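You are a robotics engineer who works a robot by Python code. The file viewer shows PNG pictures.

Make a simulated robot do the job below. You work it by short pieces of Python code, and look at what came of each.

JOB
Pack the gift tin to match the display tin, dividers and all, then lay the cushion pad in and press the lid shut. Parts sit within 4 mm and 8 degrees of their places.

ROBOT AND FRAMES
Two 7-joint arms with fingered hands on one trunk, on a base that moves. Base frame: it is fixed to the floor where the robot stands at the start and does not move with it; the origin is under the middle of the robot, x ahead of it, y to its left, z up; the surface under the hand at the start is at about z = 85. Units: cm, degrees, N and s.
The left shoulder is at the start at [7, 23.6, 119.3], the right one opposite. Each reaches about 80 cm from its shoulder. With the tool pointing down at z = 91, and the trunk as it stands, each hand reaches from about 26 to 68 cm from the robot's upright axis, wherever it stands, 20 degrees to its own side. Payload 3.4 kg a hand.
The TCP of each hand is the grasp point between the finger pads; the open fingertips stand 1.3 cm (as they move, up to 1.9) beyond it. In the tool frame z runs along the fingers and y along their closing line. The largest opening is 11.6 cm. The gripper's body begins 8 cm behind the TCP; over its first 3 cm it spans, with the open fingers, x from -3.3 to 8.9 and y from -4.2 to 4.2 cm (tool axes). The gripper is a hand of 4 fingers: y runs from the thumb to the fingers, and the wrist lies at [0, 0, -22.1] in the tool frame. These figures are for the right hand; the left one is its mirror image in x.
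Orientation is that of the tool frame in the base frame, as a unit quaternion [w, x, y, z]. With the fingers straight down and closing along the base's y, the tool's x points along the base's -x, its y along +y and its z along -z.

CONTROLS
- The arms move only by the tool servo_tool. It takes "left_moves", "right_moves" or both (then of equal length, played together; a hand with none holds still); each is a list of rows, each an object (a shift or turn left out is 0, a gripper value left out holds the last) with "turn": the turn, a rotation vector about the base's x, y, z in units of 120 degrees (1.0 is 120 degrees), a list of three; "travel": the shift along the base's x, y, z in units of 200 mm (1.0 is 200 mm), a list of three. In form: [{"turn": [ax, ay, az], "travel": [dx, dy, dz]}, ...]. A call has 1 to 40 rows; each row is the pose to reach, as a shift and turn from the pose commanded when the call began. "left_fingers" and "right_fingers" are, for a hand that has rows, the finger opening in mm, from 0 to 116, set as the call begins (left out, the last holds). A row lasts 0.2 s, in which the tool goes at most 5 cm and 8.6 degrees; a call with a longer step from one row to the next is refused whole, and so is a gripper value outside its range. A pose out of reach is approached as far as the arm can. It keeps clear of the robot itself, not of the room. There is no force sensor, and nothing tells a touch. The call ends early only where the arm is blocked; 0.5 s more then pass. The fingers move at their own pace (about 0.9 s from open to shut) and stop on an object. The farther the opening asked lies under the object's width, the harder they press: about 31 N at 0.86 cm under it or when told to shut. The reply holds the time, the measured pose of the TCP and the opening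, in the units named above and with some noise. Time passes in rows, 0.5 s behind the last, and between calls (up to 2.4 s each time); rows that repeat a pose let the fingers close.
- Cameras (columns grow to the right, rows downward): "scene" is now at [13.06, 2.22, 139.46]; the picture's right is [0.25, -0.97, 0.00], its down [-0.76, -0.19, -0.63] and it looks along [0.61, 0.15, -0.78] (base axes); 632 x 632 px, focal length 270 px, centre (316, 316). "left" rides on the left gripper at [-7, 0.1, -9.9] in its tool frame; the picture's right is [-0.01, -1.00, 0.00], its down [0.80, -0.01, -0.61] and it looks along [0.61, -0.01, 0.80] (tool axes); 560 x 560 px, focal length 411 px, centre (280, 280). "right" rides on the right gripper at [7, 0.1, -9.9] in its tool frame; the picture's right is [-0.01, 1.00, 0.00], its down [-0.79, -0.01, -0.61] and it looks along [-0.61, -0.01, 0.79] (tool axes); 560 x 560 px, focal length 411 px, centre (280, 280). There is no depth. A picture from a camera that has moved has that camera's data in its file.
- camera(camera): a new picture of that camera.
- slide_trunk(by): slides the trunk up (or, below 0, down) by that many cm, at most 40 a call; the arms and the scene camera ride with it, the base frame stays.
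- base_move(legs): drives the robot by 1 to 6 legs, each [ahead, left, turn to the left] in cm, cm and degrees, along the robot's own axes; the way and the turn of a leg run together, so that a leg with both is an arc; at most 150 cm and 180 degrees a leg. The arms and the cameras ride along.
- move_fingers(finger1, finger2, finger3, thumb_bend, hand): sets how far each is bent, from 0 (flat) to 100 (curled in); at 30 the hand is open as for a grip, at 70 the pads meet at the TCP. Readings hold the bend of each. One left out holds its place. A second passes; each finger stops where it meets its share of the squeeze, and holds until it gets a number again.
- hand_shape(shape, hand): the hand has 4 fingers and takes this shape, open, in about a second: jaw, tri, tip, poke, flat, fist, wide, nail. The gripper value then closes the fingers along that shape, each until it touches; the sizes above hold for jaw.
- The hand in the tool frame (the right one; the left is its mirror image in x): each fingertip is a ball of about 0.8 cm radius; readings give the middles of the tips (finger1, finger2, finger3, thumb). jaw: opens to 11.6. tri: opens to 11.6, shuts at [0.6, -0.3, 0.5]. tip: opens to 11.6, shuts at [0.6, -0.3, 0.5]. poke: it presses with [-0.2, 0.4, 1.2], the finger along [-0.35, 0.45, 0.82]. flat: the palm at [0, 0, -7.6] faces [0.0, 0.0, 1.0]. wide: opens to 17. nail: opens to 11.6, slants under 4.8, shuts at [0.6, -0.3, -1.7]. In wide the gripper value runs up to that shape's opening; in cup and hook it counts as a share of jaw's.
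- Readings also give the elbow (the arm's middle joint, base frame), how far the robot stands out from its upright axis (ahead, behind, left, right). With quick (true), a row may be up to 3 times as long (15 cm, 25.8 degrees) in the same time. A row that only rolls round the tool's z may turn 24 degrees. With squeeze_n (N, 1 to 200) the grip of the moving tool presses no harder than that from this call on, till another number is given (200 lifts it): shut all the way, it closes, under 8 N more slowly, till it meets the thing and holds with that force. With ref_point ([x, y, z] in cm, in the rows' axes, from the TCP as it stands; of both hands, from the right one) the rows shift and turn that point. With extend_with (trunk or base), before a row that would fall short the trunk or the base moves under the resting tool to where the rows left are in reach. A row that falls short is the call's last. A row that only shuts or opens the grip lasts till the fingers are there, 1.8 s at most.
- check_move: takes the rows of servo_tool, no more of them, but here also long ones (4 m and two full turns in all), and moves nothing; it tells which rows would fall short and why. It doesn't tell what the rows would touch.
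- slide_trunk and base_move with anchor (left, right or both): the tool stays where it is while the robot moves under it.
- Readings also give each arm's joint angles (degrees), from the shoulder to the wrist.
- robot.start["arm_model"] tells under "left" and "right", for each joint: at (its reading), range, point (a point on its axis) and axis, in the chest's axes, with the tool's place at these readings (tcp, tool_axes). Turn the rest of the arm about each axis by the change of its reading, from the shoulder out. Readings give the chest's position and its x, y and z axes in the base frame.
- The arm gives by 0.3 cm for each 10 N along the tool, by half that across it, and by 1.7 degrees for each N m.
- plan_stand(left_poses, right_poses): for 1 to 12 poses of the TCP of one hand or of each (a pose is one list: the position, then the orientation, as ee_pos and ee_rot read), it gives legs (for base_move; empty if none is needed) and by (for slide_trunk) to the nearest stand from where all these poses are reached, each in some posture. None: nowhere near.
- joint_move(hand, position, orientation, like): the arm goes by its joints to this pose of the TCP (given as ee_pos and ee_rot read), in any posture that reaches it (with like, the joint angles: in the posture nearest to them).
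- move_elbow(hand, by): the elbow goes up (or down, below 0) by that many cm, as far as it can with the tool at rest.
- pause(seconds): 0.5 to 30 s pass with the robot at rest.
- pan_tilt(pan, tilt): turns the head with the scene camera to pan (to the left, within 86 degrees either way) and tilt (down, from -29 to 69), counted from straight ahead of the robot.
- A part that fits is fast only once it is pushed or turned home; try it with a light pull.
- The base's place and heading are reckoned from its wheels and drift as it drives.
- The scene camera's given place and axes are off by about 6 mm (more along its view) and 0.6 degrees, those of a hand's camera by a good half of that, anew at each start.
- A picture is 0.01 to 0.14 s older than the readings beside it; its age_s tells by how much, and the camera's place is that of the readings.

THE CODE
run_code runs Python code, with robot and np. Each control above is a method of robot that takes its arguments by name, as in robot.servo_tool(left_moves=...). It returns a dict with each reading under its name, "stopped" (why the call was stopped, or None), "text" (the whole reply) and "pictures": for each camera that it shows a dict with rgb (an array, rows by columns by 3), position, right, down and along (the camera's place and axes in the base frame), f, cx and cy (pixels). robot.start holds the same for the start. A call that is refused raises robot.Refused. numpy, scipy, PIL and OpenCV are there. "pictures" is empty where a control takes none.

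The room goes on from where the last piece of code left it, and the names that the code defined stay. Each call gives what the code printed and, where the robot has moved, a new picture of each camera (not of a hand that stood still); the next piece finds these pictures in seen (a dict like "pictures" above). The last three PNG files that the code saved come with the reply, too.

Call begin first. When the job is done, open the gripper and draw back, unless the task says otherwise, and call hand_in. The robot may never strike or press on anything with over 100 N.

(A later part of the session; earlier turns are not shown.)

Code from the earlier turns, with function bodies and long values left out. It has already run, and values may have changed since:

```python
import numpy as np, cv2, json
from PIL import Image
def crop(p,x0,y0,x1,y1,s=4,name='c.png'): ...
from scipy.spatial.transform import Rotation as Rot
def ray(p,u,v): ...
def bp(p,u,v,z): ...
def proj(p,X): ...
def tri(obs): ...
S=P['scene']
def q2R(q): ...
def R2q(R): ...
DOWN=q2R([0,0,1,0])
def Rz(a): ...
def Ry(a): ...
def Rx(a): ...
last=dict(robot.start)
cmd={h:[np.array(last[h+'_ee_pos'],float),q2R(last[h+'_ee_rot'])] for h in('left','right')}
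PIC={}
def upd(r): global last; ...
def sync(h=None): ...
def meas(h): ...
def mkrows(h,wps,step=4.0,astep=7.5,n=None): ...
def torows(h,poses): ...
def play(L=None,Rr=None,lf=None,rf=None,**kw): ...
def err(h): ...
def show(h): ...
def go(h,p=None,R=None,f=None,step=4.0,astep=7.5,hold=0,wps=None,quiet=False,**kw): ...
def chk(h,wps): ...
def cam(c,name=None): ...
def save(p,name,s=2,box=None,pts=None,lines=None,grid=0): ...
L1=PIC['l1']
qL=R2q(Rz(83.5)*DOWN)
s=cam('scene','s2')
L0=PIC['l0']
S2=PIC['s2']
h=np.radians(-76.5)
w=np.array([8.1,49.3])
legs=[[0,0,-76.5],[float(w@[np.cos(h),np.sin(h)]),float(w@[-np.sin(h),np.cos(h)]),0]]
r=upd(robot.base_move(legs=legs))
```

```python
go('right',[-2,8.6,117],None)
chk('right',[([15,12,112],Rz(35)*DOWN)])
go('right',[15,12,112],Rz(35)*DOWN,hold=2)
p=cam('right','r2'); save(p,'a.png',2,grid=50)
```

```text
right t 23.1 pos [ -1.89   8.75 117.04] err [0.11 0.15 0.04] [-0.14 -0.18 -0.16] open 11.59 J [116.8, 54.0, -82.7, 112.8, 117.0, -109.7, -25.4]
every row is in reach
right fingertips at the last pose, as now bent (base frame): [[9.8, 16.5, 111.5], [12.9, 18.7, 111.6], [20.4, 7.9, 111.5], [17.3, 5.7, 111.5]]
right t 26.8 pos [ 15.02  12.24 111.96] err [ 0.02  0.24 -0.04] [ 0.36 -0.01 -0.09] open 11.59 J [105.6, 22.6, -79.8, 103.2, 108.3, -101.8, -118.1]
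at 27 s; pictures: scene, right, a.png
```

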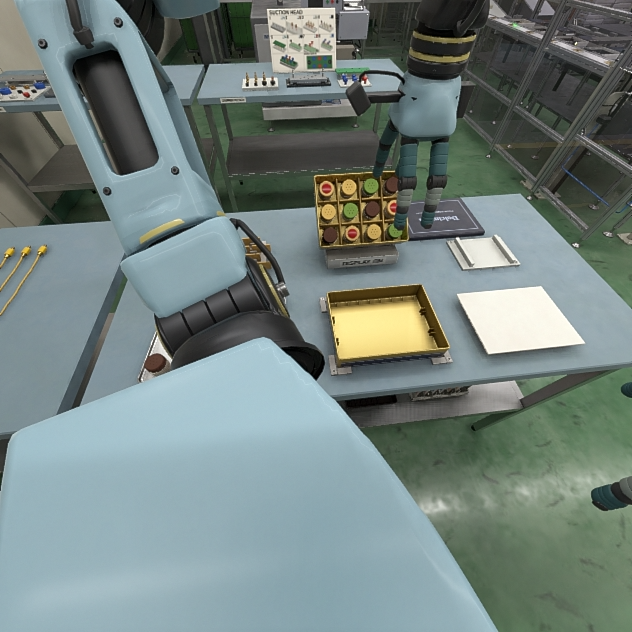

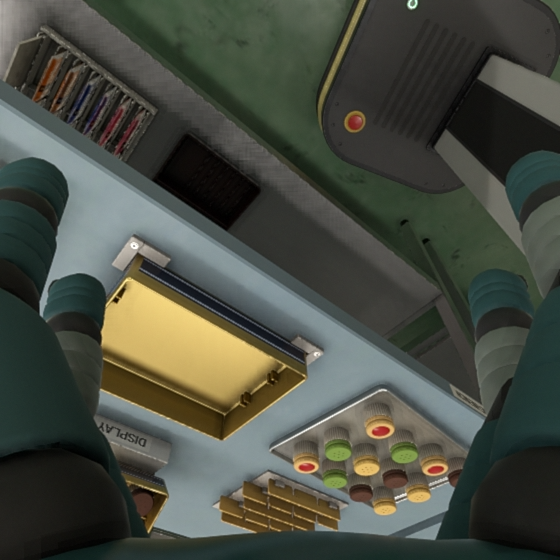

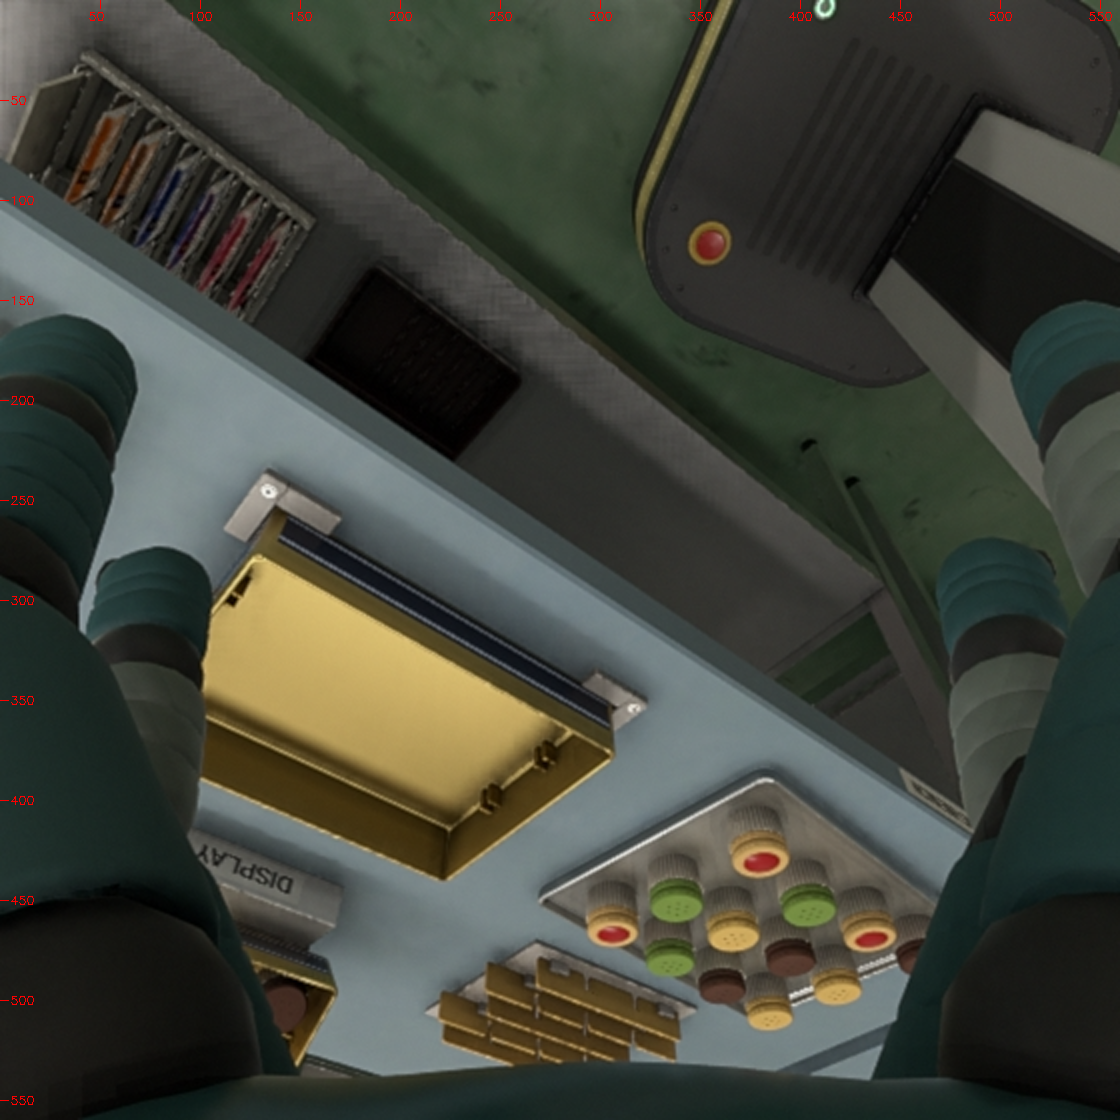

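```python
TH=-6.5
def toT(p): 
    p=np.array(p,float); return Rz(-TH).apply(p)
def frT(p): return Rz(TH).apply(np.array(p,float))
p=PIC['r2']
for z in(18,25): print(z,'shelf',[toT(bp(p,u,v,z)) for u,v in[(300,182),(200,98),(430,287)]],'base',[toT(bp(p,u,v,z)) for u,v in[(326,143),(340,159),(420,191)]])
h=np.radians(last['robot x, y, heading'][2]); w=frT([5,0,0])[:2]
r=upd(robot.base_move(legs=[[float(w@[np.cos(h),np.sin(h)]),float(w@[-np.sin(h),np.cos(h)]),0]])); print(last['robot x, y, heading'],r['stopped']); sync()
Y90=Rz(90+TH)*DOWN; Y0=Rz(TH)*DOWN; Y180=Rz(180+TH)*DOWN
chk('left',[([55,50,108],Y90),([85.5,52,100],Y90),([85.5,52,88],Y90),([85.5,52,100],Y90),([60,45,100],Y90),([47,19,98],Y90),([47,19,88],Y90),([47,19,98],Y0),([47,13,88],Y0),([47,26,88],Y0),([47,26,98],Y0),([44,45,98],Y0),([44,45,88],Y0)])
```

```text
18 shelf [array([39.87, 44.44, 18.  ]), array([39.73, 12.03, 18.  ]), array([ 39.04, 100.94,  18.  ])] base [array([27.78, 42.28, 18.  ]), array([28.37, 48.  , 18.  ]), array([20.32, 71.1 , 18.  ])]
25 shelf [array([37.75, 42.08, 25.  ]), array([37.62, 11.85, 25.  ]), array([36.98, 94.76, 25.  ])] base [array([26.47, 40.06, 25.  ]), array([27.02, 45.39, 25.  ]), array([19.51, 66.94, 25.  ])]
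[13.81, 49.12, -77.0] None
left hand would fall short: row 3, 4, 5, 6, 16, 17, 18, 19, 20, 21, 35, 36, 37, 38, 39 (row 3: joint 4 at its end (1 is at the shoulder); short by 3.0 cm and 0.0 degrees; the last pose is in reach with the trunk moved by 15.0 cm; with extend_with the robot looks for a place from which the rows are in reach)
left fingertips at the last pose, as now bent (base frame): [[46.8, 51.4, 87.3], [43.0, 51.9, 87.4], [41.5, 38.7, 87.4], [45.3, 38.3, 87.4]]
at 29 s; pictures: scene, right, left
```

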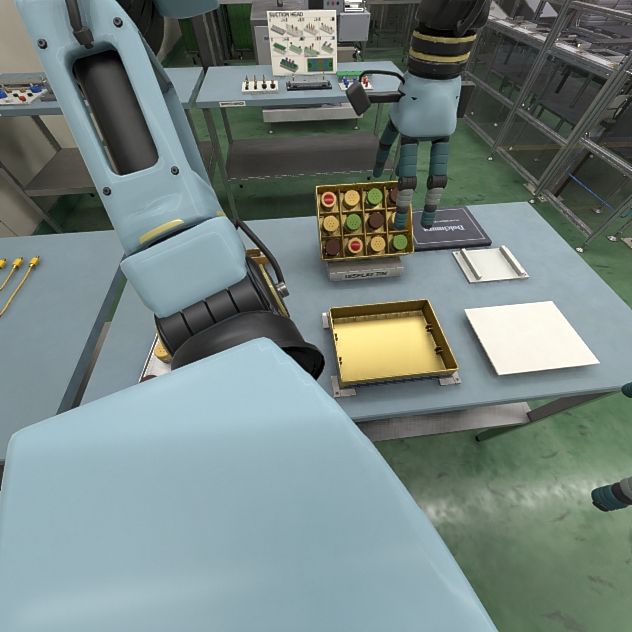

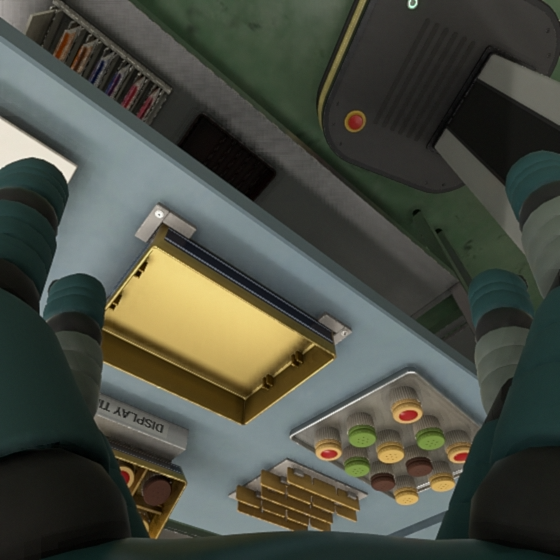

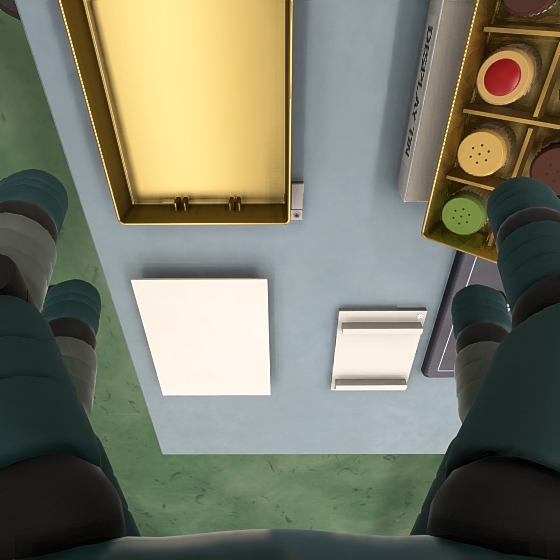

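```python
def bmove(w,turn=0):
    h=np.radians(last['robot x, y, heading'][2]); w=np.array(w)[:2]
    legs=[[float(w@[np.cos(h),np.sin(h)]),float(w@[-np.sin(h),np.cos(h)]),0]]
    if turn: legs.append([0,0,turn])
    r=upd(robot.base_move(legs=legs)); print(last['robot x, y, heading'],r['stopped']); sync()
bmove(frT([0,9,0]))
print(cmd['left'][0])
chk('left',[([66,42,110],Y90),([75,52,102],Y90),([85.5,52,100],Y90),([85.5,52,88],Y90),([85.5,52,98],Y90),([71,53.5,88],Y90),([71,53.5,98],Y90),([62,37,98],Y90),([47,19,98],Y90),([47,19,88],Y90),([47,19,98],Y0),([47,13,88],Y0),([47,26,88],Y0),([47,26,98],Y0)])
```

```text
[14.89, 58.69, -77.0] None
[ 57.78  31.57 117.85]
every row is in reach
left fingertips at the last pose, as now bent (base frame): [[49.6, 32.4, 97.5], [45.8, 32.9, 97.6], [44.3, 19.8, 97.6], [48.1, 19.3, 97.6]]
at 30 s; pictures: scene, right, left
```

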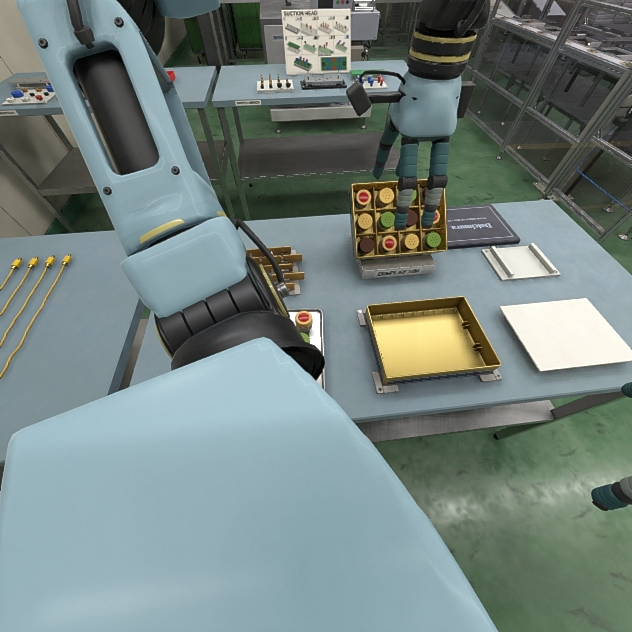

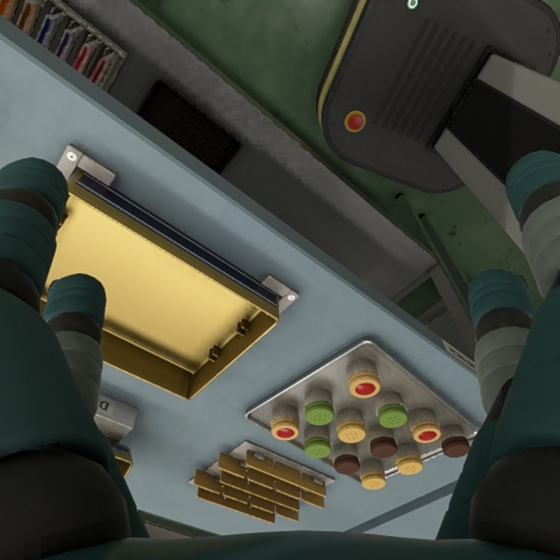

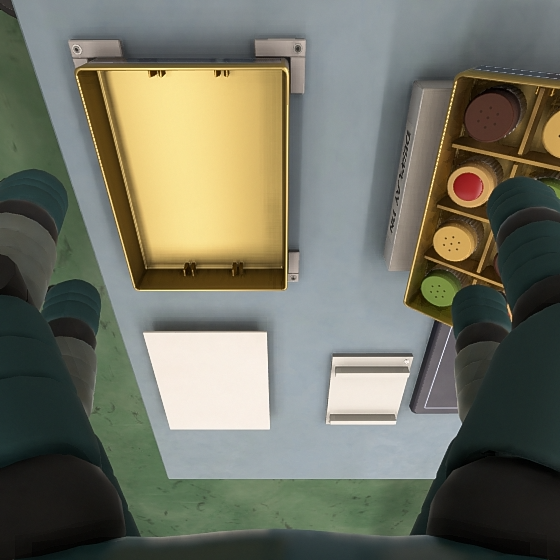

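```python
def LY(a,tilt=0): # left/right tool, yaw a in table frame, tilt about tool y
    return Rz(a+TH)*DOWN*Ry(tilt)
def shot(h,name,p,R,**kw):
    go(h,p,R,hold=3,quiet=True,**kw); q=cam(h,name); q['tcp']=meas(h); return q
shot('left','t1',[50,28,110],LY(90))
shot('left','t2',[47,16,100],LY(90))
shot('left','t3',[55,18,108],LY(0))
shot('left','t4',[47,12,110],LY(-90))
shot('left','t5',[48,23,100],LY(-90))
show('left')
Image.fromarray(np.vstack([np.hstack([PIC['t1']['rgb'],PIC['t3']['rgb']]),np.hstack([PIC['t4']['rgb'],PIC['t5']['rgb']])])).save('a.png')
save(PIC['t2'],'b.png',2,grid=50)
```

```text
left t 41.6 pos [ 48.04  23.09 100.07] err [0.04 0.09 0.07] [0.25 0.07 0.34] open 11.57 J [-48.9, 122.5, 48.3, 117.6, -73.6, 76.1, -58.9]
at 42 s; pictures: scene, left, a.png, b.png
```

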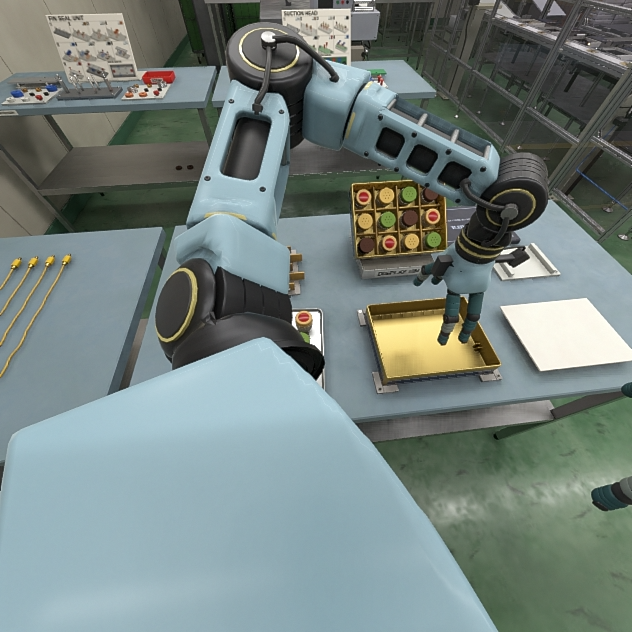

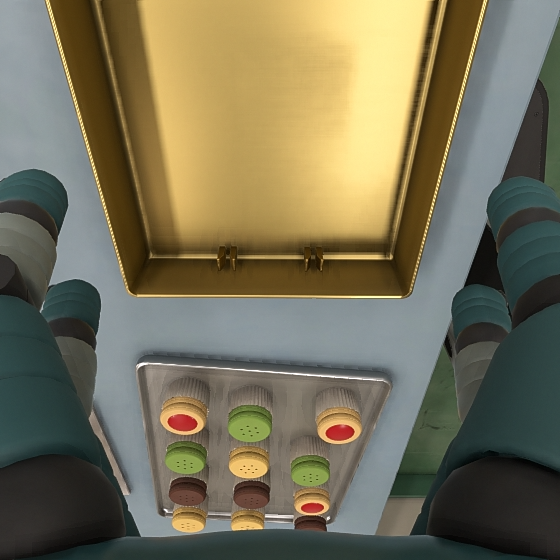

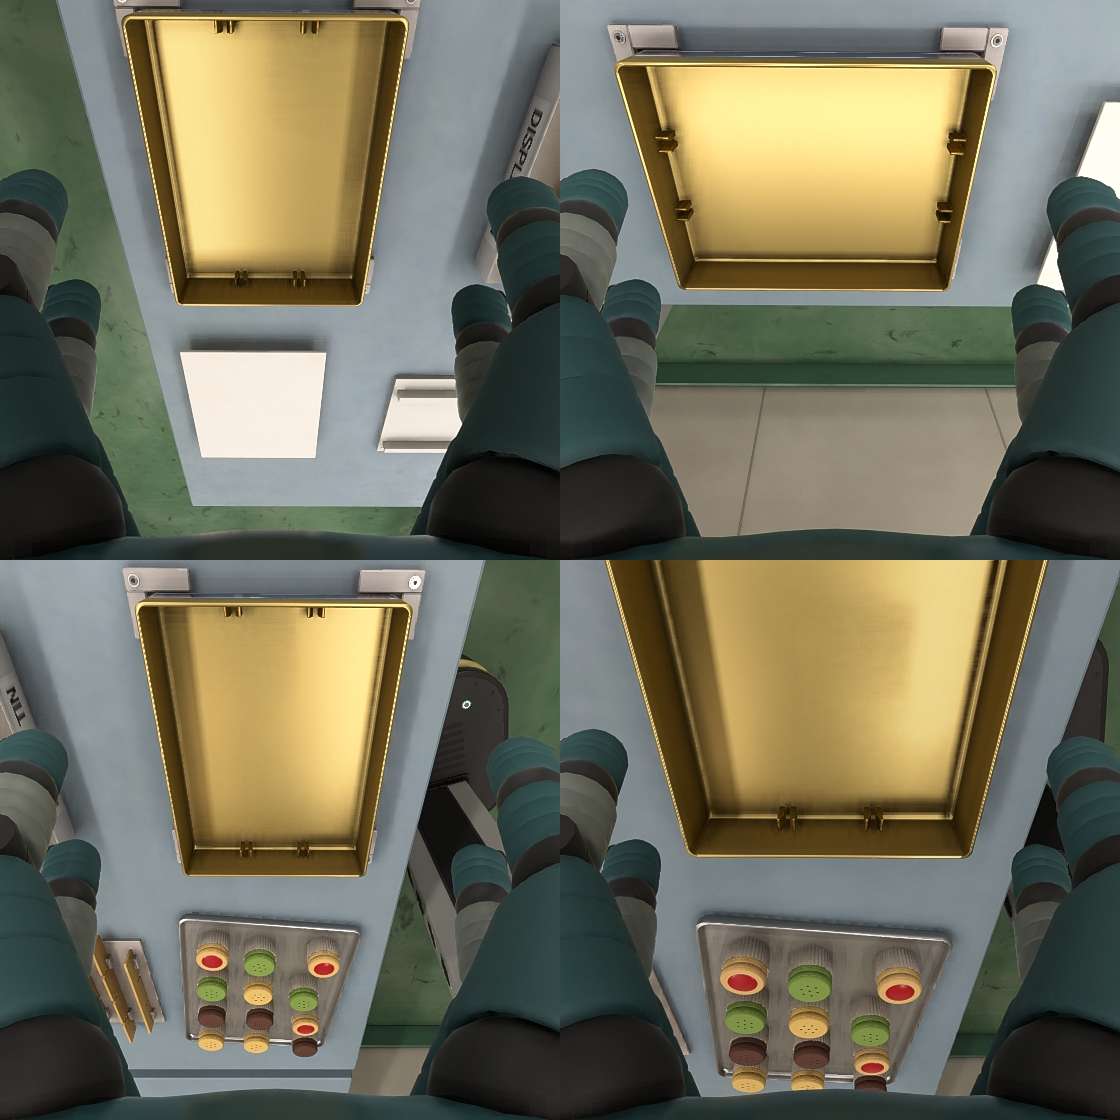

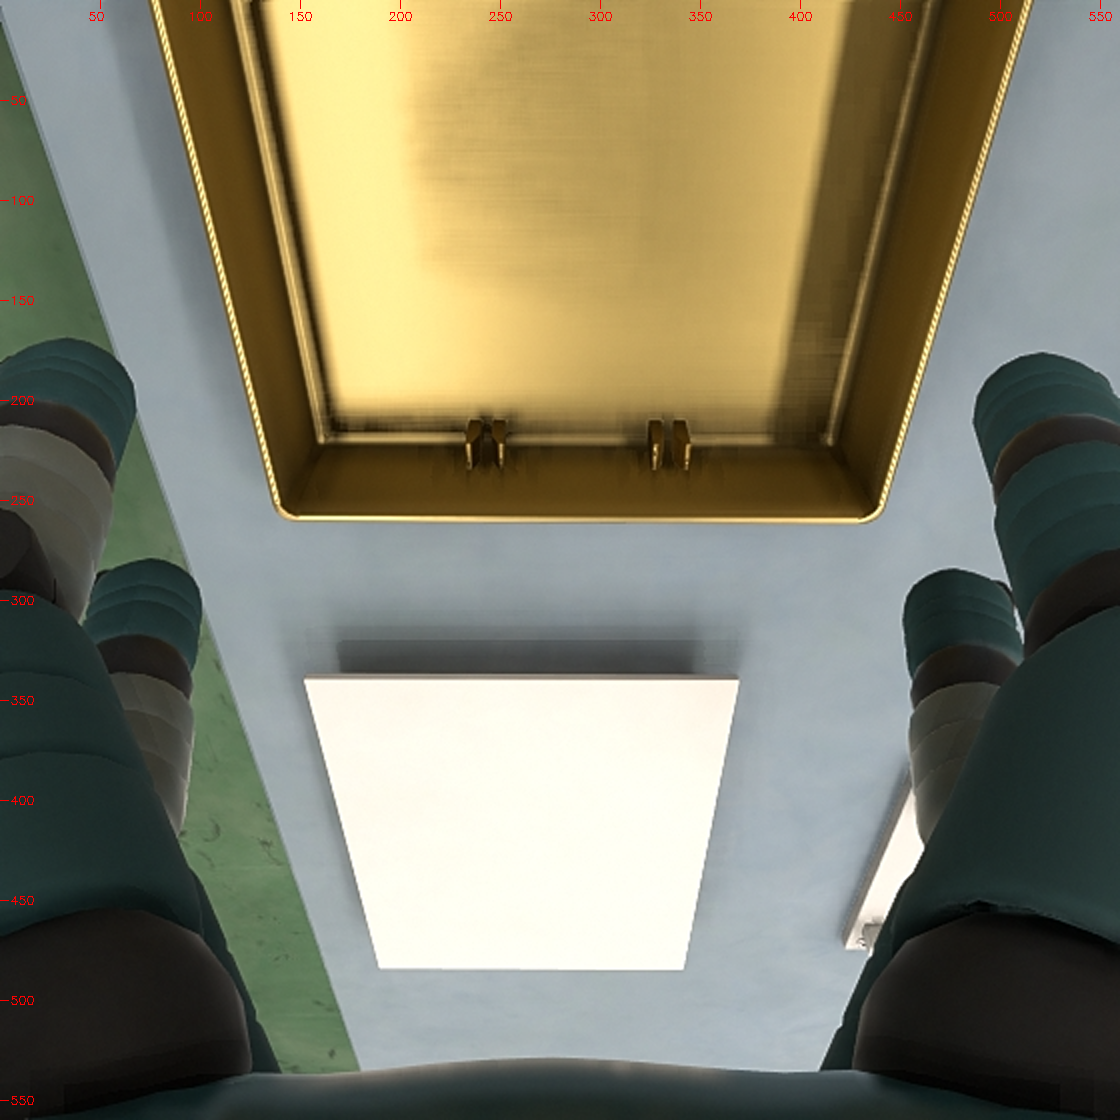

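```python
shot('left','b1',[54,32,102],LY(-90))
shot('left','b2',[63,40,104],LY(-45))
shot('left','b3',[68,52,104],LY(0))
shot('left','b4',[68,60,104],LY(0,-15))
shot('left','b5',[66,74,104],LY(55))
shot('left','k1',[80,66,102],LY(90))
shot('left','k2',[86,53,100],LY(0))
shot('left','k3',[70,54,102],LY(170,-10))
show('left')
def mosaic(names,fn):
    ims=[PIC[n]['rgb'] for n in names]
    while len(ims)%2: ims.append(ims[0]*0)
    Image.fromarray(np.vstack([np.hstack(ims[i:i+2]) for i in range(0,len(ims),2)])).save(fn)
mosaic(['b1','b2','b3','b4'],'a.png'); mosaic(['b5','k1','k2','k3'],'b.png')
```

```text
left t 60.3 pos [ 74.87  44.62 100.93] err [ 4.87 -9.38 -1.07] [ -0.34   6.81 -79.07] open 11.57 J [-66.6, 73.7, 78.2, 102.0, -94.5, 115.8, 66.6]
at 60 s; pictures: scene, left, a.png, b.png
```

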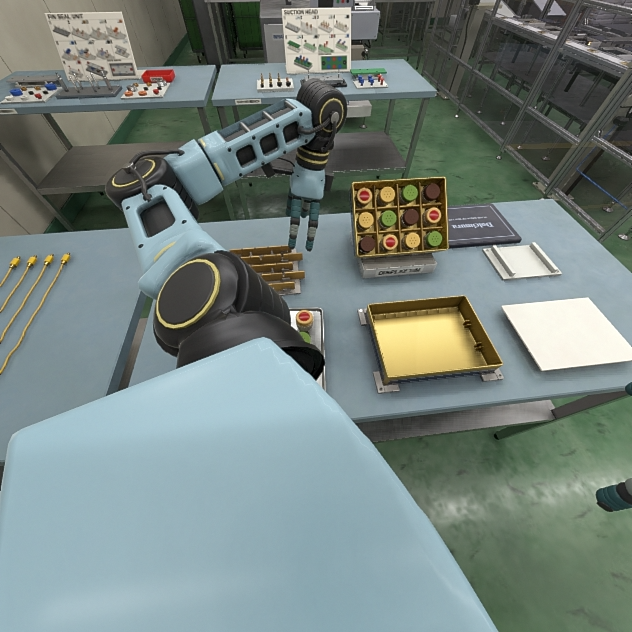

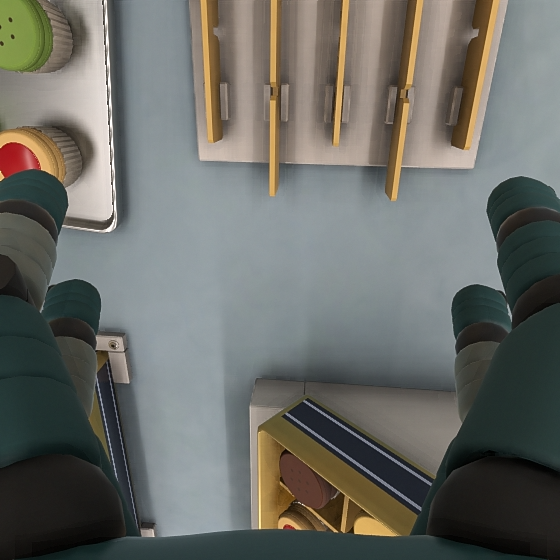

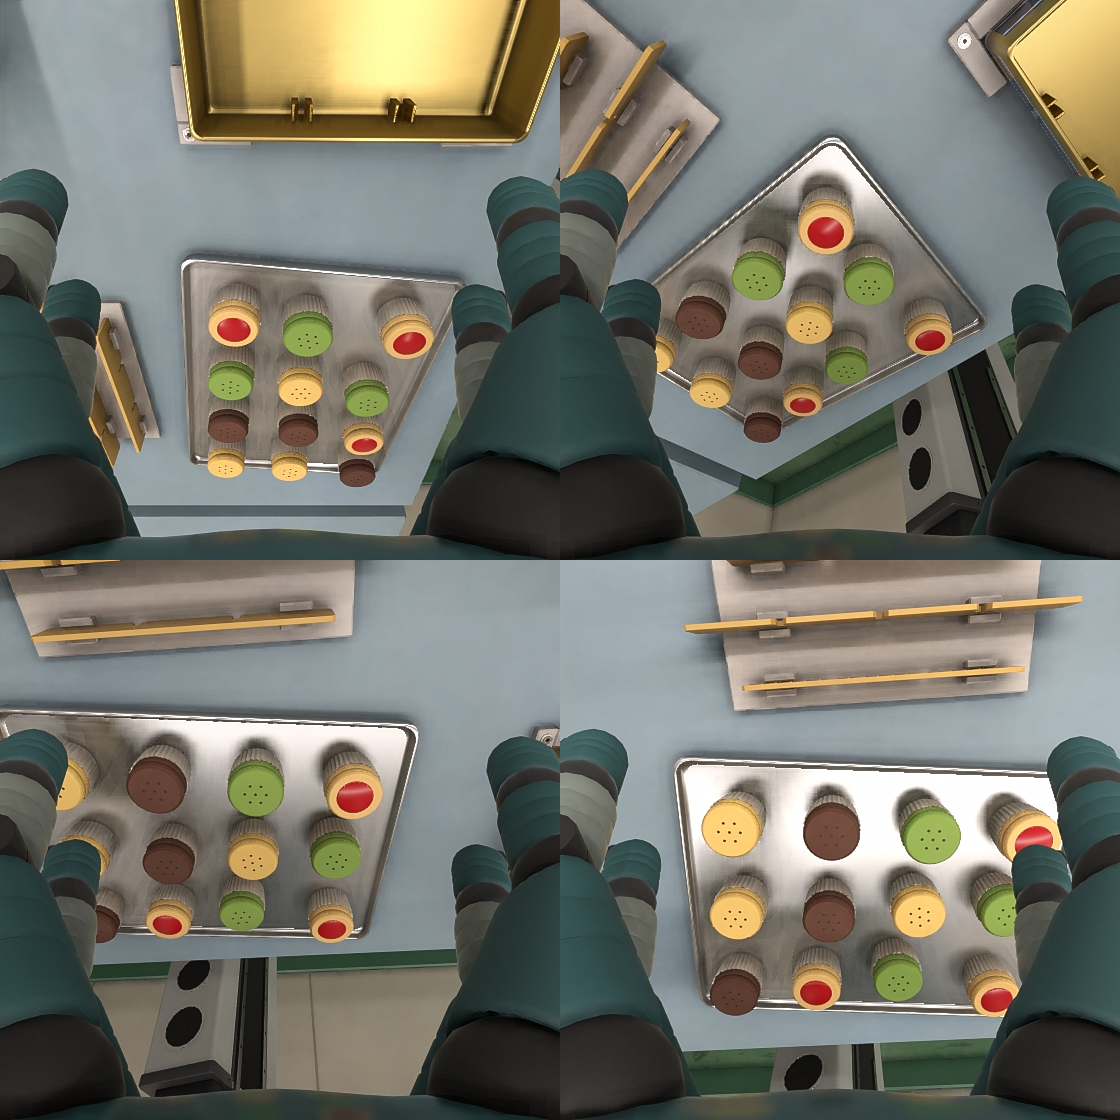

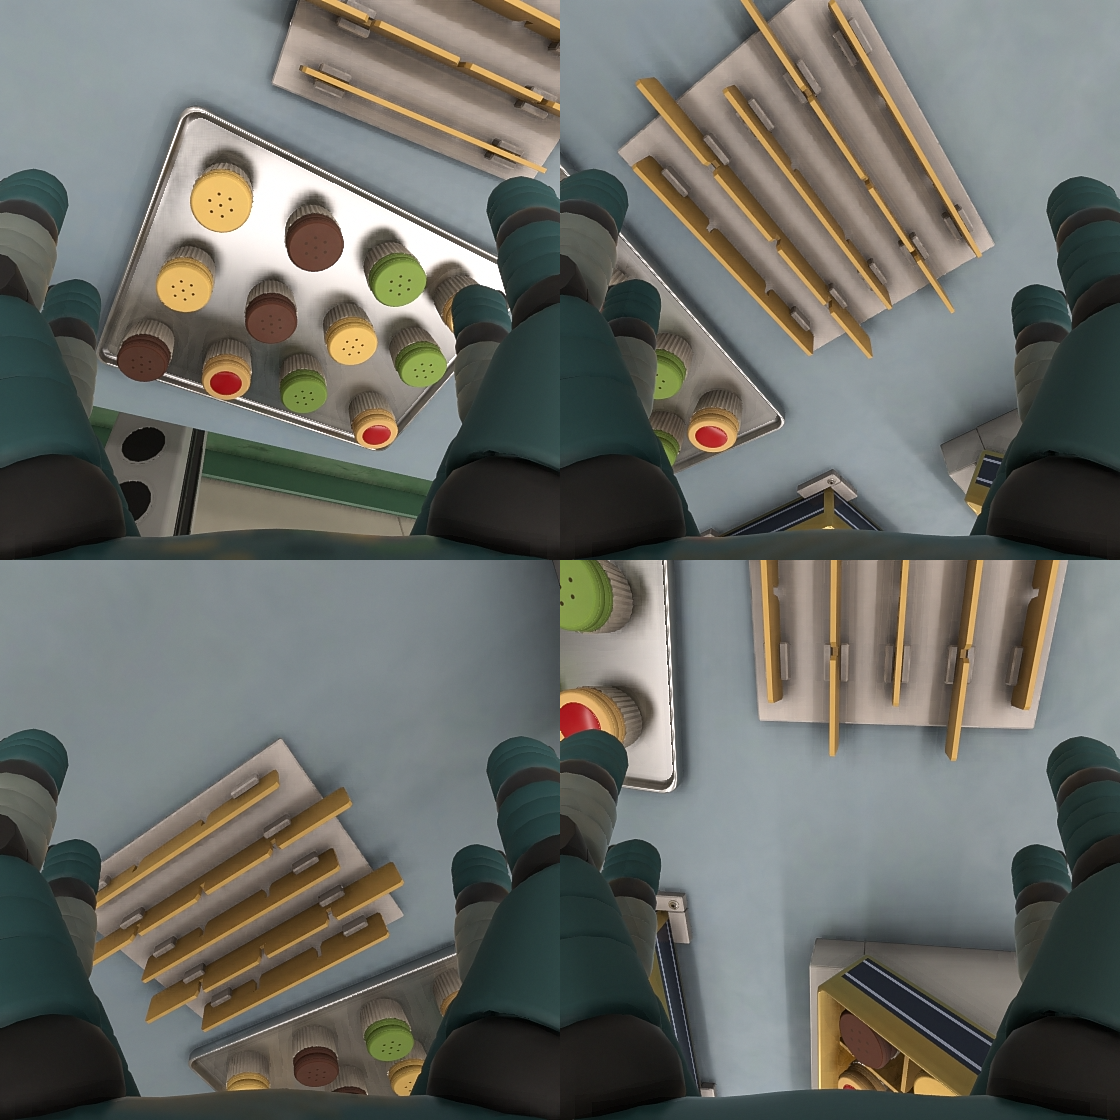

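```python
sync()
class MoveErr(Exception): pass
def play(L=None,Rr=None,lf=None,rf=None,check=True,tol=(1.0,3.0),**kw):
    n=len(L or Rr); i=0; r=None
    while i<n:
        a=dict(kw); j=min(n,i+40)
        for h,ps in(('left',L),('right',Rr)):
            if ps:
                for m in range(i,j):
                    if np.degrees((ps[m][1]*cmd[h][1].inv()).magnitude())>170: j=m;break
        mv={}
        if L: mv['left_moves']=torows('left',L[i:j])
        if Rr: mv['right_moves']=torows('right',Rr[i:j])
        if check:
            c=robot.check_move(**mv)
            if 'every row is in reach' not in c['text']: raise MoveErr(c['text'])
        a.update(mv)
        if lf is not None and i==0: a['left_fingers']=lf
        if rf is not None and i==0: a['right_fingers']=rf
        r=upd(robot.servo_tool(**a))
        bad=bool(r.get('stopped'))
        for h,ps in(('left',L),('right',Rr)):
            if ps:
                cmd[h]=[ps[j-1][0].copy(),ps[j-1][1]]
                e=err(h)
                if np.linalg.norm(e[0])>tol[0] or np.linalg.norm(e[1])>tol[1]: bad=True
        if bad:
            for h,ps in(('left',L),('right',Rr)):
                if ps: show(h); sync(h)
            raise MoveErr(r['text'])
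        i=j
    return r
AM=robot.start['arm_model']
def fk(h,q):
    m=AM[h]; R=Rot.identity(); t=np.zeros(3); pts=[]
    for i in range(7):
        a=np.array(m['axis'][i]);a/=np.linalg.norm(a);p=np.array(m['point'][i])
        pts.append(R.apply(p)+t)
        Ri=Rot.from_rotvec(a*np.radians(q[i]-m['at'][i])); ti=p-Ri.apply(p)
        t=R.apply(ti)+t; R=R*Ri
    return R.apply(m['tcp'])+t, R*Rot.from_matrix(np.array(m['tool_axes']).T), pts
def chest(): return np.array(last['chest position']),Rot.from_matrix(np.array(last['chest axes']).T)
def fkw(h,q,ch=None):
    cp,cR=ch or chest(); p,R,pts=fk(h,q); return cR.apply(p)+cp,cR*R,[cR.apply(x)+cp for x in pts]
from scipy.optimize import least_squares
def ik(h,p,R,q0=None,ch=None,w=0.02):
    rg=np.array(AM[h]['range']); mid=rg.mean(1); half=(rg[:,1]-rg[:,0])/2
    q0=np.clip(np.array(last[h+'_joint angles'] if q0 is None else q0,float),rg[:,0]+.5,rg[:,1]-.5)
    def f(q):
        pp,RR,_=fkw(h,q,ch)
        return np.r_[pp-p,np.degrees((RR*R.inv()).as_rotvec())*.3,w*5*((q-mid)/half)**3]
    s=least_squares(f,q0,bounds=(rg[:,0],rg[:,1]))
    return s.x,np.linalg.norm(s.fun[:6]),np.min(np.minimum(s.x-rg[:,0],rg[:,1]-s.x)),fkw(h,s.x,ch)[2][3]
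print(fkw('left',last['left_joint angles'])[0],meas('left')[0],last['left_elbow'],last['chest position'])
for p,a in[([85.5,52,88],90),([85.5,52,98],90),([71,53.5,88],90),([71,53.5,98],90),([62,37,98],90),([47,19,98],90),([47,19,88],90),([47,26,88],0),([47,13,88],0),([47,26,98],0)]:
    print(p,a,ik('left',np.array(p),LY(a),q0=[-20,110,20,100,-60,90,40]))
```

```text
[ 74.61  44.91 101.1 ] [ 74.87  44.62 100.93] [64.66, 67.24, 116.35] [14.94, 58.38, 119.06]
[85.5, 52, 88] 90 (array([ 22.36, 113.85, -70.67,  81.86, -53.94,  52.27,  30.64]), np.float64(8.829943806762343e-05), np.float64(33.14665699834171), array([ 64.15,  65.26, 127.38]))
[85.5, 52, 98] 90 (array([ 38.95, 121.22, -67.47,  84.69, -62.46,  70.49,  34.41]), np.float64(0.00013426041075704988), np.float64(25.781478516598824), array([ 61.89,  69.1 , 129.03]))
[71, 53.5, 88] 90 (array([ 36.36, 131.17, -83.84, 121.77, -75.69,  42.53,  56.83]), np.float64(0.0005869437803916565), np.float64(15.826265912180588), array([ 59.08,  71.04, 132.03]))
[71, 53.5, 98] 90 (array([ 67.66, 139.46, -80.21, 124.67, -78.82,  76.43,  55.88]), np.float64(0.0009672978858725199), np.float64(7.5418113383210255), array([ 54.77,  78.45, 126.73]))
[62, 37, 98] 90 (array([ 31.63, 115.66, -40.65, 128.46, -76.28,  72.01,  91.48]), np.float64(0.0005109246832257638), np.float64(15.53688360497003), array([ 63.27,  66.18, 128.87]))
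[47, 19, 98] 90 (array([-49.23, 136.17,  41.24, 107.34, -66.24,  66.47, 116.62]), np.float64(0.0008269495099636177), np.float64(10.83238338940589), array([ 60.25,  44.13, 131.2 ]))
[47, 19, 88] 90 (array([-61.87, 140.22,  37.29, 104.64, -74.13,  53.6 , 120.05]), np.float64(0.0011127092926581932), np.float64(4.133066791038615), array([ 59.6 ,  40.64, 127.52]))
[47, 26, 88] 0 (array([-53.13, 131.63,  29.2 , 121.59, -83.51,  51.89,  38.58]), np.float64(0.0007001120485125978), np.float64(12.867409534130694), array([ 62.03,  45.01, 128.62]))
[47, 13, 88] 0 (array([-66.  , 147.  ,  39.46,  91.09, -66.49,  53.19,  22.11]), np.float64(0.8322784069100868), np.float64(1.4210854715202004e-14), array([ 57.36,  37.9 , 126.81]))
[47, 26, 98] 0 (array([-37.41, 126.44,  32.77, 124.48, -71.12,  66.24,  32.46]), np.float64(0.0004100061627183665), np.float64(19.51829416917863), array([ 62.59,  49.59, 131.53]))
at 60 s; pictures: none, as the robot has not moved
```

```python
from scipy import ndimage as ndi
b4=PIC['b4']
px={'Y1':(171,270),'B1':(272,275),'G1':(372,278),'R1':(477,278),'Y2':(176,356),'B2':(269,358),'Y3':(359,355),'G2':(441,354),'B3':(174,435),'R2':(256,432),'G3':(338,421),'R3':(437,440)}
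BIS={k:bp(b4,u,v,89) for k,(u,v) in px.items()}
def detect(p,k,X,dbg=None):
    u,v=proj(p,X); zc=(X-p['position'])@p['along']; rad=1.9*p['f']/zc
    if zc<3 or not(rad<u<560-rad and rad<v<530-rad): return None
    w=int(rad*1.25); x0,y0=max(0,int(u)-w),max(0,int(v)-w)
    im=p['rgb'][y0:int(v)+w,x0:int(u)+w].astype(float)
    yy,xx=np.mgrid[:im.shape[0],:im.shape[1]]
    if k[0]=='R':
        m=(im[...,0]>1.9*im[...,1])&(im[...,0]>110)&(im[...,2]>0.7*im[...,1])
        lab,n=ndi.label(m)
        if n==0: return None
        sz=ndi.sum(m,lab,range(1,n+1)); m=(lab==1+np.argmax(sz))
        pts=np.argwhere(m)[:,::-1].astype(np.int32); hull=cv2.convexHull(pts)
        M=cv2.moments(hull)
        if M['m00']<0.15*rad*rad*3.14: return None
        e=cv2.fitEllipse(hull)
        if abs(np.pi*e[1][0]*e[1][1]/4/M['m00']-1)>0.06: return None
        return np.array([x0+M['m10']/M['m00']+.5,y0+M['m01']/M['m00']+.5])
    g=im[...,0]+im[...,1]
    cl=ndi.grey_closing(ndi.gaussian_filter(g,.5),size=(5,5)); d=(cl-ndi.gaussian_filter(g,.5))/cl
    d=ndi.gaussian_filter(d,.6)
    mx=(d==ndi.maximum_filter(d,5))&(d>0.04)
    # hexagon template search
    best=None
    cands=np.argwhere(mx)
    P=[]
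    for y,x in cands:
        if y<2 or x<2 or y>d.shape[0]-3 or x>d.shape[1]-3: continue
        ww=d[y-1:y+2,x-1:x+2]; P.append([x0+.5+(ww*xx[y-1:y+2,x-1:x+2]).sum()/ww.sum(),y0+.5+(ww*yy[y-1:y+2,x-1:x+2]).sum()/ww.sum()])
    if len(P)<7: return None
    P=np.array(P); W=np.array([bp(p,a,b,X[2])[:2] for a,b in P])
    for i in range(len(P)):
        if np.linalg.norm(W[i]-X[:2])>1.2: continue
        ds=np.linalg.norm(W-W[i],axis=1); o=np.argsort(ds)[:7]
        sc=ds[o[1:]].std()+np.linalg.norm(W[o].mean(0)-W[i])
        if 0.55<ds[o[1:]].mean()<1.0 and sc<0.1 and(best is None or sc<best[0]): best=(sc,proj(p,np.r_[W[o].mean(0),X[2]]))
    return None if best is None else best[1]
views=['t4','t5','b1','b2','b3','b4','b5','k1','k2','k3']
def gather(views,BIS):
    O=[]
    for n in views:
        for k,X in BIS.items():
            d=detect(PIC[n],k,X)
            if d is not None: O.append((n,k,d))
    return O
O=gather(views,BIS); print(len(O),{n:sum(o[0]==n for o in O) for n in views})
def corr(p,d):
    if p.get('cal'): return p
    M=np.array([p['right'],p['down'],p['along']]).T
    U,_,Vt=np.linalg.svd(M); M=U@Vt
    M2=M@Rot.from_rotvec(np.radians(d[3:6])).as_matrix()
    q=dict(p); q.update(position=np.array(p['position'])+M@d[:3],right=M2[:,0],down=M2[:,1],along=M2[:,2],cal=True)
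    if len(d)>6: q['f']=p['f']*(1+d[6])
    return q
def ba(O,X0,d0=None,nd=6):
    ks=sorted({o[1] for o in O})
    def f(x):
        d=x[:nd]; X=x[nd:].reshape(-1,3); C={n:corr(PIC[n],d) for n in {o[0] for o in O}}
        return np.r_[np.concatenate([proj(C[n],X[ks.index(k)])-uv for n,k,uv in O]),d[:3]/1.0,d[3:6]/1.0]
    s=least_squares(f,np.r_[np.zeros(nd) if d0 is None else d0,np.concatenate([X0[k] for k in ks])],loss='soft_l1',f_scale=0.5)
    res=s.fun[:-6].reshape(-1,2)
    cov=np.linalg.inv(s.jac.T@s.jac)*res.var()
    return s.x[:nd],dict(zip(ks,s.x[nd:].reshape(-1,3))),res,np.sqrt(np.diag(cov))[:nd]
d,X,res,sd=ba(O,BIS); print(d,sd,res.std())
BIS.update(X); O=gather(views,BIS); d,X,res,sd=ba(O,BIS); print(len(O),d,sd,res.std())
for n in views: 
    rr=res[[o[0]==n for o in O]]
    if len(rr): print(n,len(rr),rr.mean(0),rr.std(0))
print(X)
print(ba(O,BIS,nd=7)[0]*[1,1,1,1,1,1,100])
```

```text
63 {'t4': 2, 't5': 8, 'b1': 11, 'b2': 10, 'b3': 9, 'b4': 11, 'b5': 11, 'k1': 0, 'k2': 1, 'k3': 0}
[-0.05  0.44 -0.41 -0.09  0.28 -0.57] [0.12 0.15 0.19 0.14 0.17 0.13] 0.6830960657019154
50 [ 0.07  0.67 -0.46 -0.    0.14 -0.66] [0.16 0.2  0.2  0.19 0.24 0.25] 0.7050638466770781
t4 1 [-0.19  0.01] [0. 0.]
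t5 2 [-0.45  0.48] [0.28 0.03]
b1 7 [-0.01 -0.12] [0.1  0.24]
b2 9 [ 0.11 -0.43] [0.17 0.19]
b3 9 [-0.04  1.4 ] [0.24 0.37]
b4 11 [-0.18  0.49] [0.27 0.35]
b5 11 [ 0.22 -1.26] [0.26 0.45]
{'B1': array([61.47, 60.48, 90.07]), 'B2': array([54.72, 61.85, 90.04]), 'B3': array([48.38, 70.83, 89.77]), 'G1': array([60.1 , 53.73, 90.02]), 'G2': array([53.14, 48.69, 89.95]), 'G3': array([48.14, 57.37, 89.99]), 'R1': array([58.77, 46.95, 89.85]), 'R2': array([48.23, 64.  , 89.9 ]), 'R3': array([45.19, 49.67, 89.87]), 'Y1': array([62.69, 67.27, 89.81]), 'Y2': array([56.07, 68.58, 90.14]), 'Y3': array([54.1 , 55.16, 90.  ])}
[ 0.08  0.63 -0.71 -0.09  0.12 -0.66  0.78]
at 60 s; pictures: none, as the robot has not moved
```

```python
ps=[]
for i in range(6):
    q=cam('left'); ps.append(q); print(q['position'],np.round(q['along']*1000,1),np.round(q['right']*1000,1),q['age_s'],last['left_ee_pos'],last['left_ee_rot'],last['t'])
print(robot.camera(camera='left')['text'])
ims=[]
for n in['b3','b5']:
    im=cv2.resize(PIC[n]['rgb'],None,fx=2,fy=2,interpolation=cv2.INTER_CUBIC)
    for o in O:
        if o[0]==n: cv2.circle(im,(int(o[2][0]*2),int(o[2][1]*2)),3,(0,0,255),1)
    ims.append(im[300:900])
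Image.fromarray(np.vstack(ims)).save('a.png')
```

```text
[ 76.43  49.   111.99] [-119.4 -400.7 -908.4] [991.8 -90.4 -90.4] 0.031 [74.87, 44.62, 100.93] [0.054, -0.663, 0.738, 0.112] 60.3
[ 76.43  49.   111.99] [-119.4 -400.7 -908.4] [991.8 -90.4 -90.4] 0.031 [74.87, 44.62, 100.93] [0.054, -0.663, 0.738, 0.112] 60.3
[ 76.43  49.   111.99] [-119.4 -400.7 -908.4] [991.8 -90.4 -90.4] 0.031 [74.87, 44.62, 100.93] [0.054, -0.663, 0.738, 0.112] 60.3
[ 76.43  49.   111.99] [-119.4 -400.7 -908.4] [991.8 -90.4 -90.4] 0.031 [74.87, 44.62, 100.93] [0.054, -0.663, 0.738, 0.112] 60.3
[ 76.43  49.   111.99] [-119.4 -400.7 -908.4] [991.8 -90.4 -90.4] 0.031 [74.87, 44.62, 100.93] [0.054, -0.663, 0.738, 0.112] 60.3
[ 76.43  49.   111.99] [-119.4 -400.7 -908.4] [991.8 -90.4 -90.4] 0.031 [74.87, 44.62, 100.93] [0.054, -0.663, 0.738, 0.112] 60.3
taken
at 60 s; pictures: a.png
```

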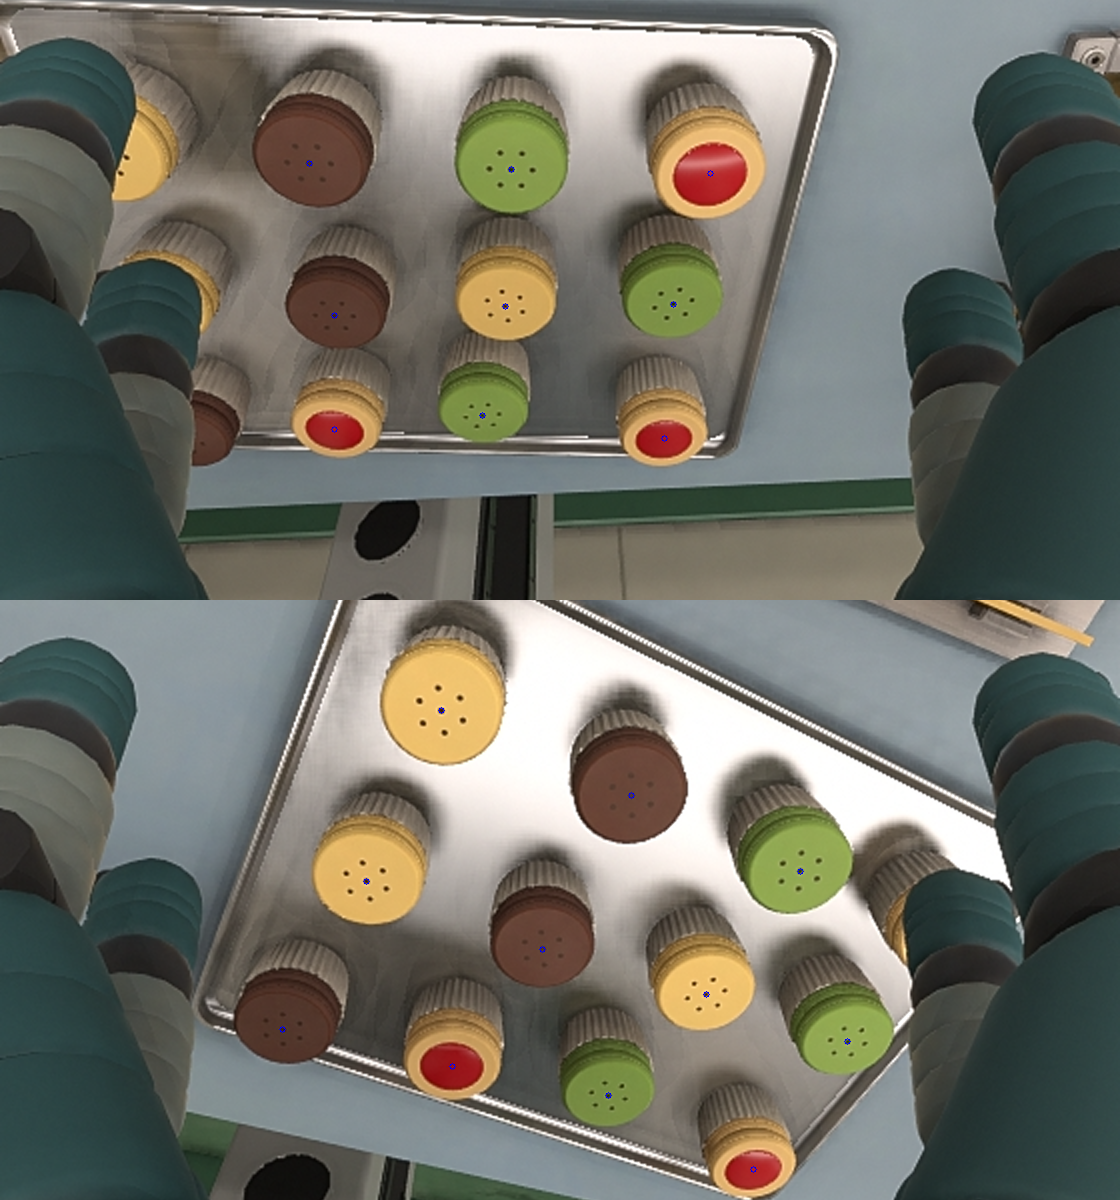

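```python
for i in range(8):
    upd(robot.pause(seconds=0.5))
    q=cam('left'); print(q['position'],np.round(q['along']*1000,1),np.round(q['right']*1000,1),q['age_s'],last['left_ee_pos'],last['left_ee_rot'],last['t'],last['left_joint angles'])
for n in views+['t1','t2','t3']:
    q=PIC[n];p,R=q['tcp']; print(n,R.inv().apply(q['position']-p),np.round(R.inv().apply(q['along'])*1000,1),np.round(R.inv().apply(q['right'])*1000,1),q['age_s'])
```

```text
[ 76.44  49.01 111.99] [-119.6 -400.9 -908.3] [991.8 -90.4 -90.6] 0.04 [74.88, 44.63, 100.93] [0.054, -0.663, 0.738, 0.112] 60.8 [-66.6, 73.7, 78.2, 101.9, -94.5, 115.8, 66.5]
[ 76.44  49.01 111.99] [-119.6 -400.9 -908.3] [991.8 -90.5 -90.6] 0.048 [74.88, 44.63, 100.93] [0.054, -0.663, 0.738, 0.112] 61.3 [-66.6, 73.7, 78.2, 101.9, -94.5, 115.8, 66.5]
[ 76.44  49.01 111.99] [-119.6 -400.9 -908.3] [991.8 -90.5 -90.6] 0.023 [74.88, 44.63, 100.93] [0.054, -0.663, 0.738, 0.112] 61.8 [-66.6, 73.7, 78.2, 101.9, -94.5, 115.8, 66.5]
[ 76.44  49.01 111.99] [-119.6 -400.9 -908.3] [991.7 -90.6 -90.5] 0.031 [74.88, 44.63, 100.93] [0.054, -0.663, 0.738, 0.112] 62.3 [-66.6, 73.7, 78.2, 101.9, -94.5, 115.8, 66.5]
[ 76.44  49.01 111.99] [-119.6 -400.9 -908.3] [991.8 -90.5 -90.5] 0.039 [74.88, 44.63, 100.93] [0.054, -0.663, 0.738, 0.112] 62.8 [-66.6, 73.7, 78.2, 101.9, -94.5, 115.8, 66.5]
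[ 76.44  49.01 111.99] [-119.6 -400.8 -908.3] [991.7 -90.5 -90.6] 0.047 [74.88, 44.63, 100.93] [0.054, -0.663, 0.738, 0.112] 63.3 [-66.6, 73.7, 78.2, 101.9, -94.5, 115.8, 66.5]
[ 76.44  49.01 111.99] [-119.6 -400.9 -908.3] [991.7 -90.5 -90.6] 0.022 [74.88, 44.63, 100.93] [0.054, -0.663, 0.738, 0.112] 63.8 [-66.6, 73.7, 78.2, 101.9, -94.5, 115.8, 66.5]
[ 76.44  49.01 111.99] [-119.6 -400.9 -908.3] [991.7 -90.6 -90.5] 0.031 [74.88, 44.63, 100.93] [0.054, -0.663, 0.738, 0.112] 64.3 [-66.6, 73.7, 78.2, 101.9, -94.5, 115.8, 66.5]
t4 [-7.28  0.09 -9.73] [607.2  -3.4 794.6] [   -8.  -1000.      1.8] 0.052
t5 [-7.11  0.15 -9.74] [606.7  -4.4 794.9] [  -6.1 -999.9   -1. ] 0.047
b1 [-7.03  0.17 -9.83] [606.2  -6.8 795.3] [   -9.7 -1000.     -1.1] 0.042
b2 [-7.02  0.21 -9.8 ] [606.   -4.8 795.4] [   -8.4 -1000.      0.4] 0.052
b3 [-7.1  -0.06 -9.69] [604.9  -7.1 796.3] [   -9.3 -1000.     -1.9] 0.026
b4 [-7.12 -0.05 -9.55] [606.1  -4.6 795.4] [  -10.1 -1000.      1.9] 0.021
b5 [-7.06 -0.25 -9.82] [605.7  -6.1 795.6] [ -12.4 -999.9    1.7] 0.047
k1 [-7.03  0.01 -9.67] [606.7  -5.  794.9] [  -9.2 -999.9    0.8] 0.041
k2 [-7.18  0.06 -9.73] [606.2  -5.6 795.2] [   -8.2 -1000.     -0.7] 0.03
k3 [-6.94 -0.09 -9.79] [608.5  -5.1 793.6] [   -5.8 -1000.     -2.1] 0.031
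t1 [-6.9  -0.02 -9.87] [606.1  -5.4 795.3] [  -7.  -999.9   -1.5] 0.031
t2 [-6.82 -0.07 -9.88] [606.6  -3.5 795. ] [   -4.5 -1000.     -1.1] 0.04
t3 [-7.13 -0.06 -9.89] [607.4  -3.1 794.5] [   -5.7 -1000.      0.3] 0.029
at 64 s; pictures: scene
```

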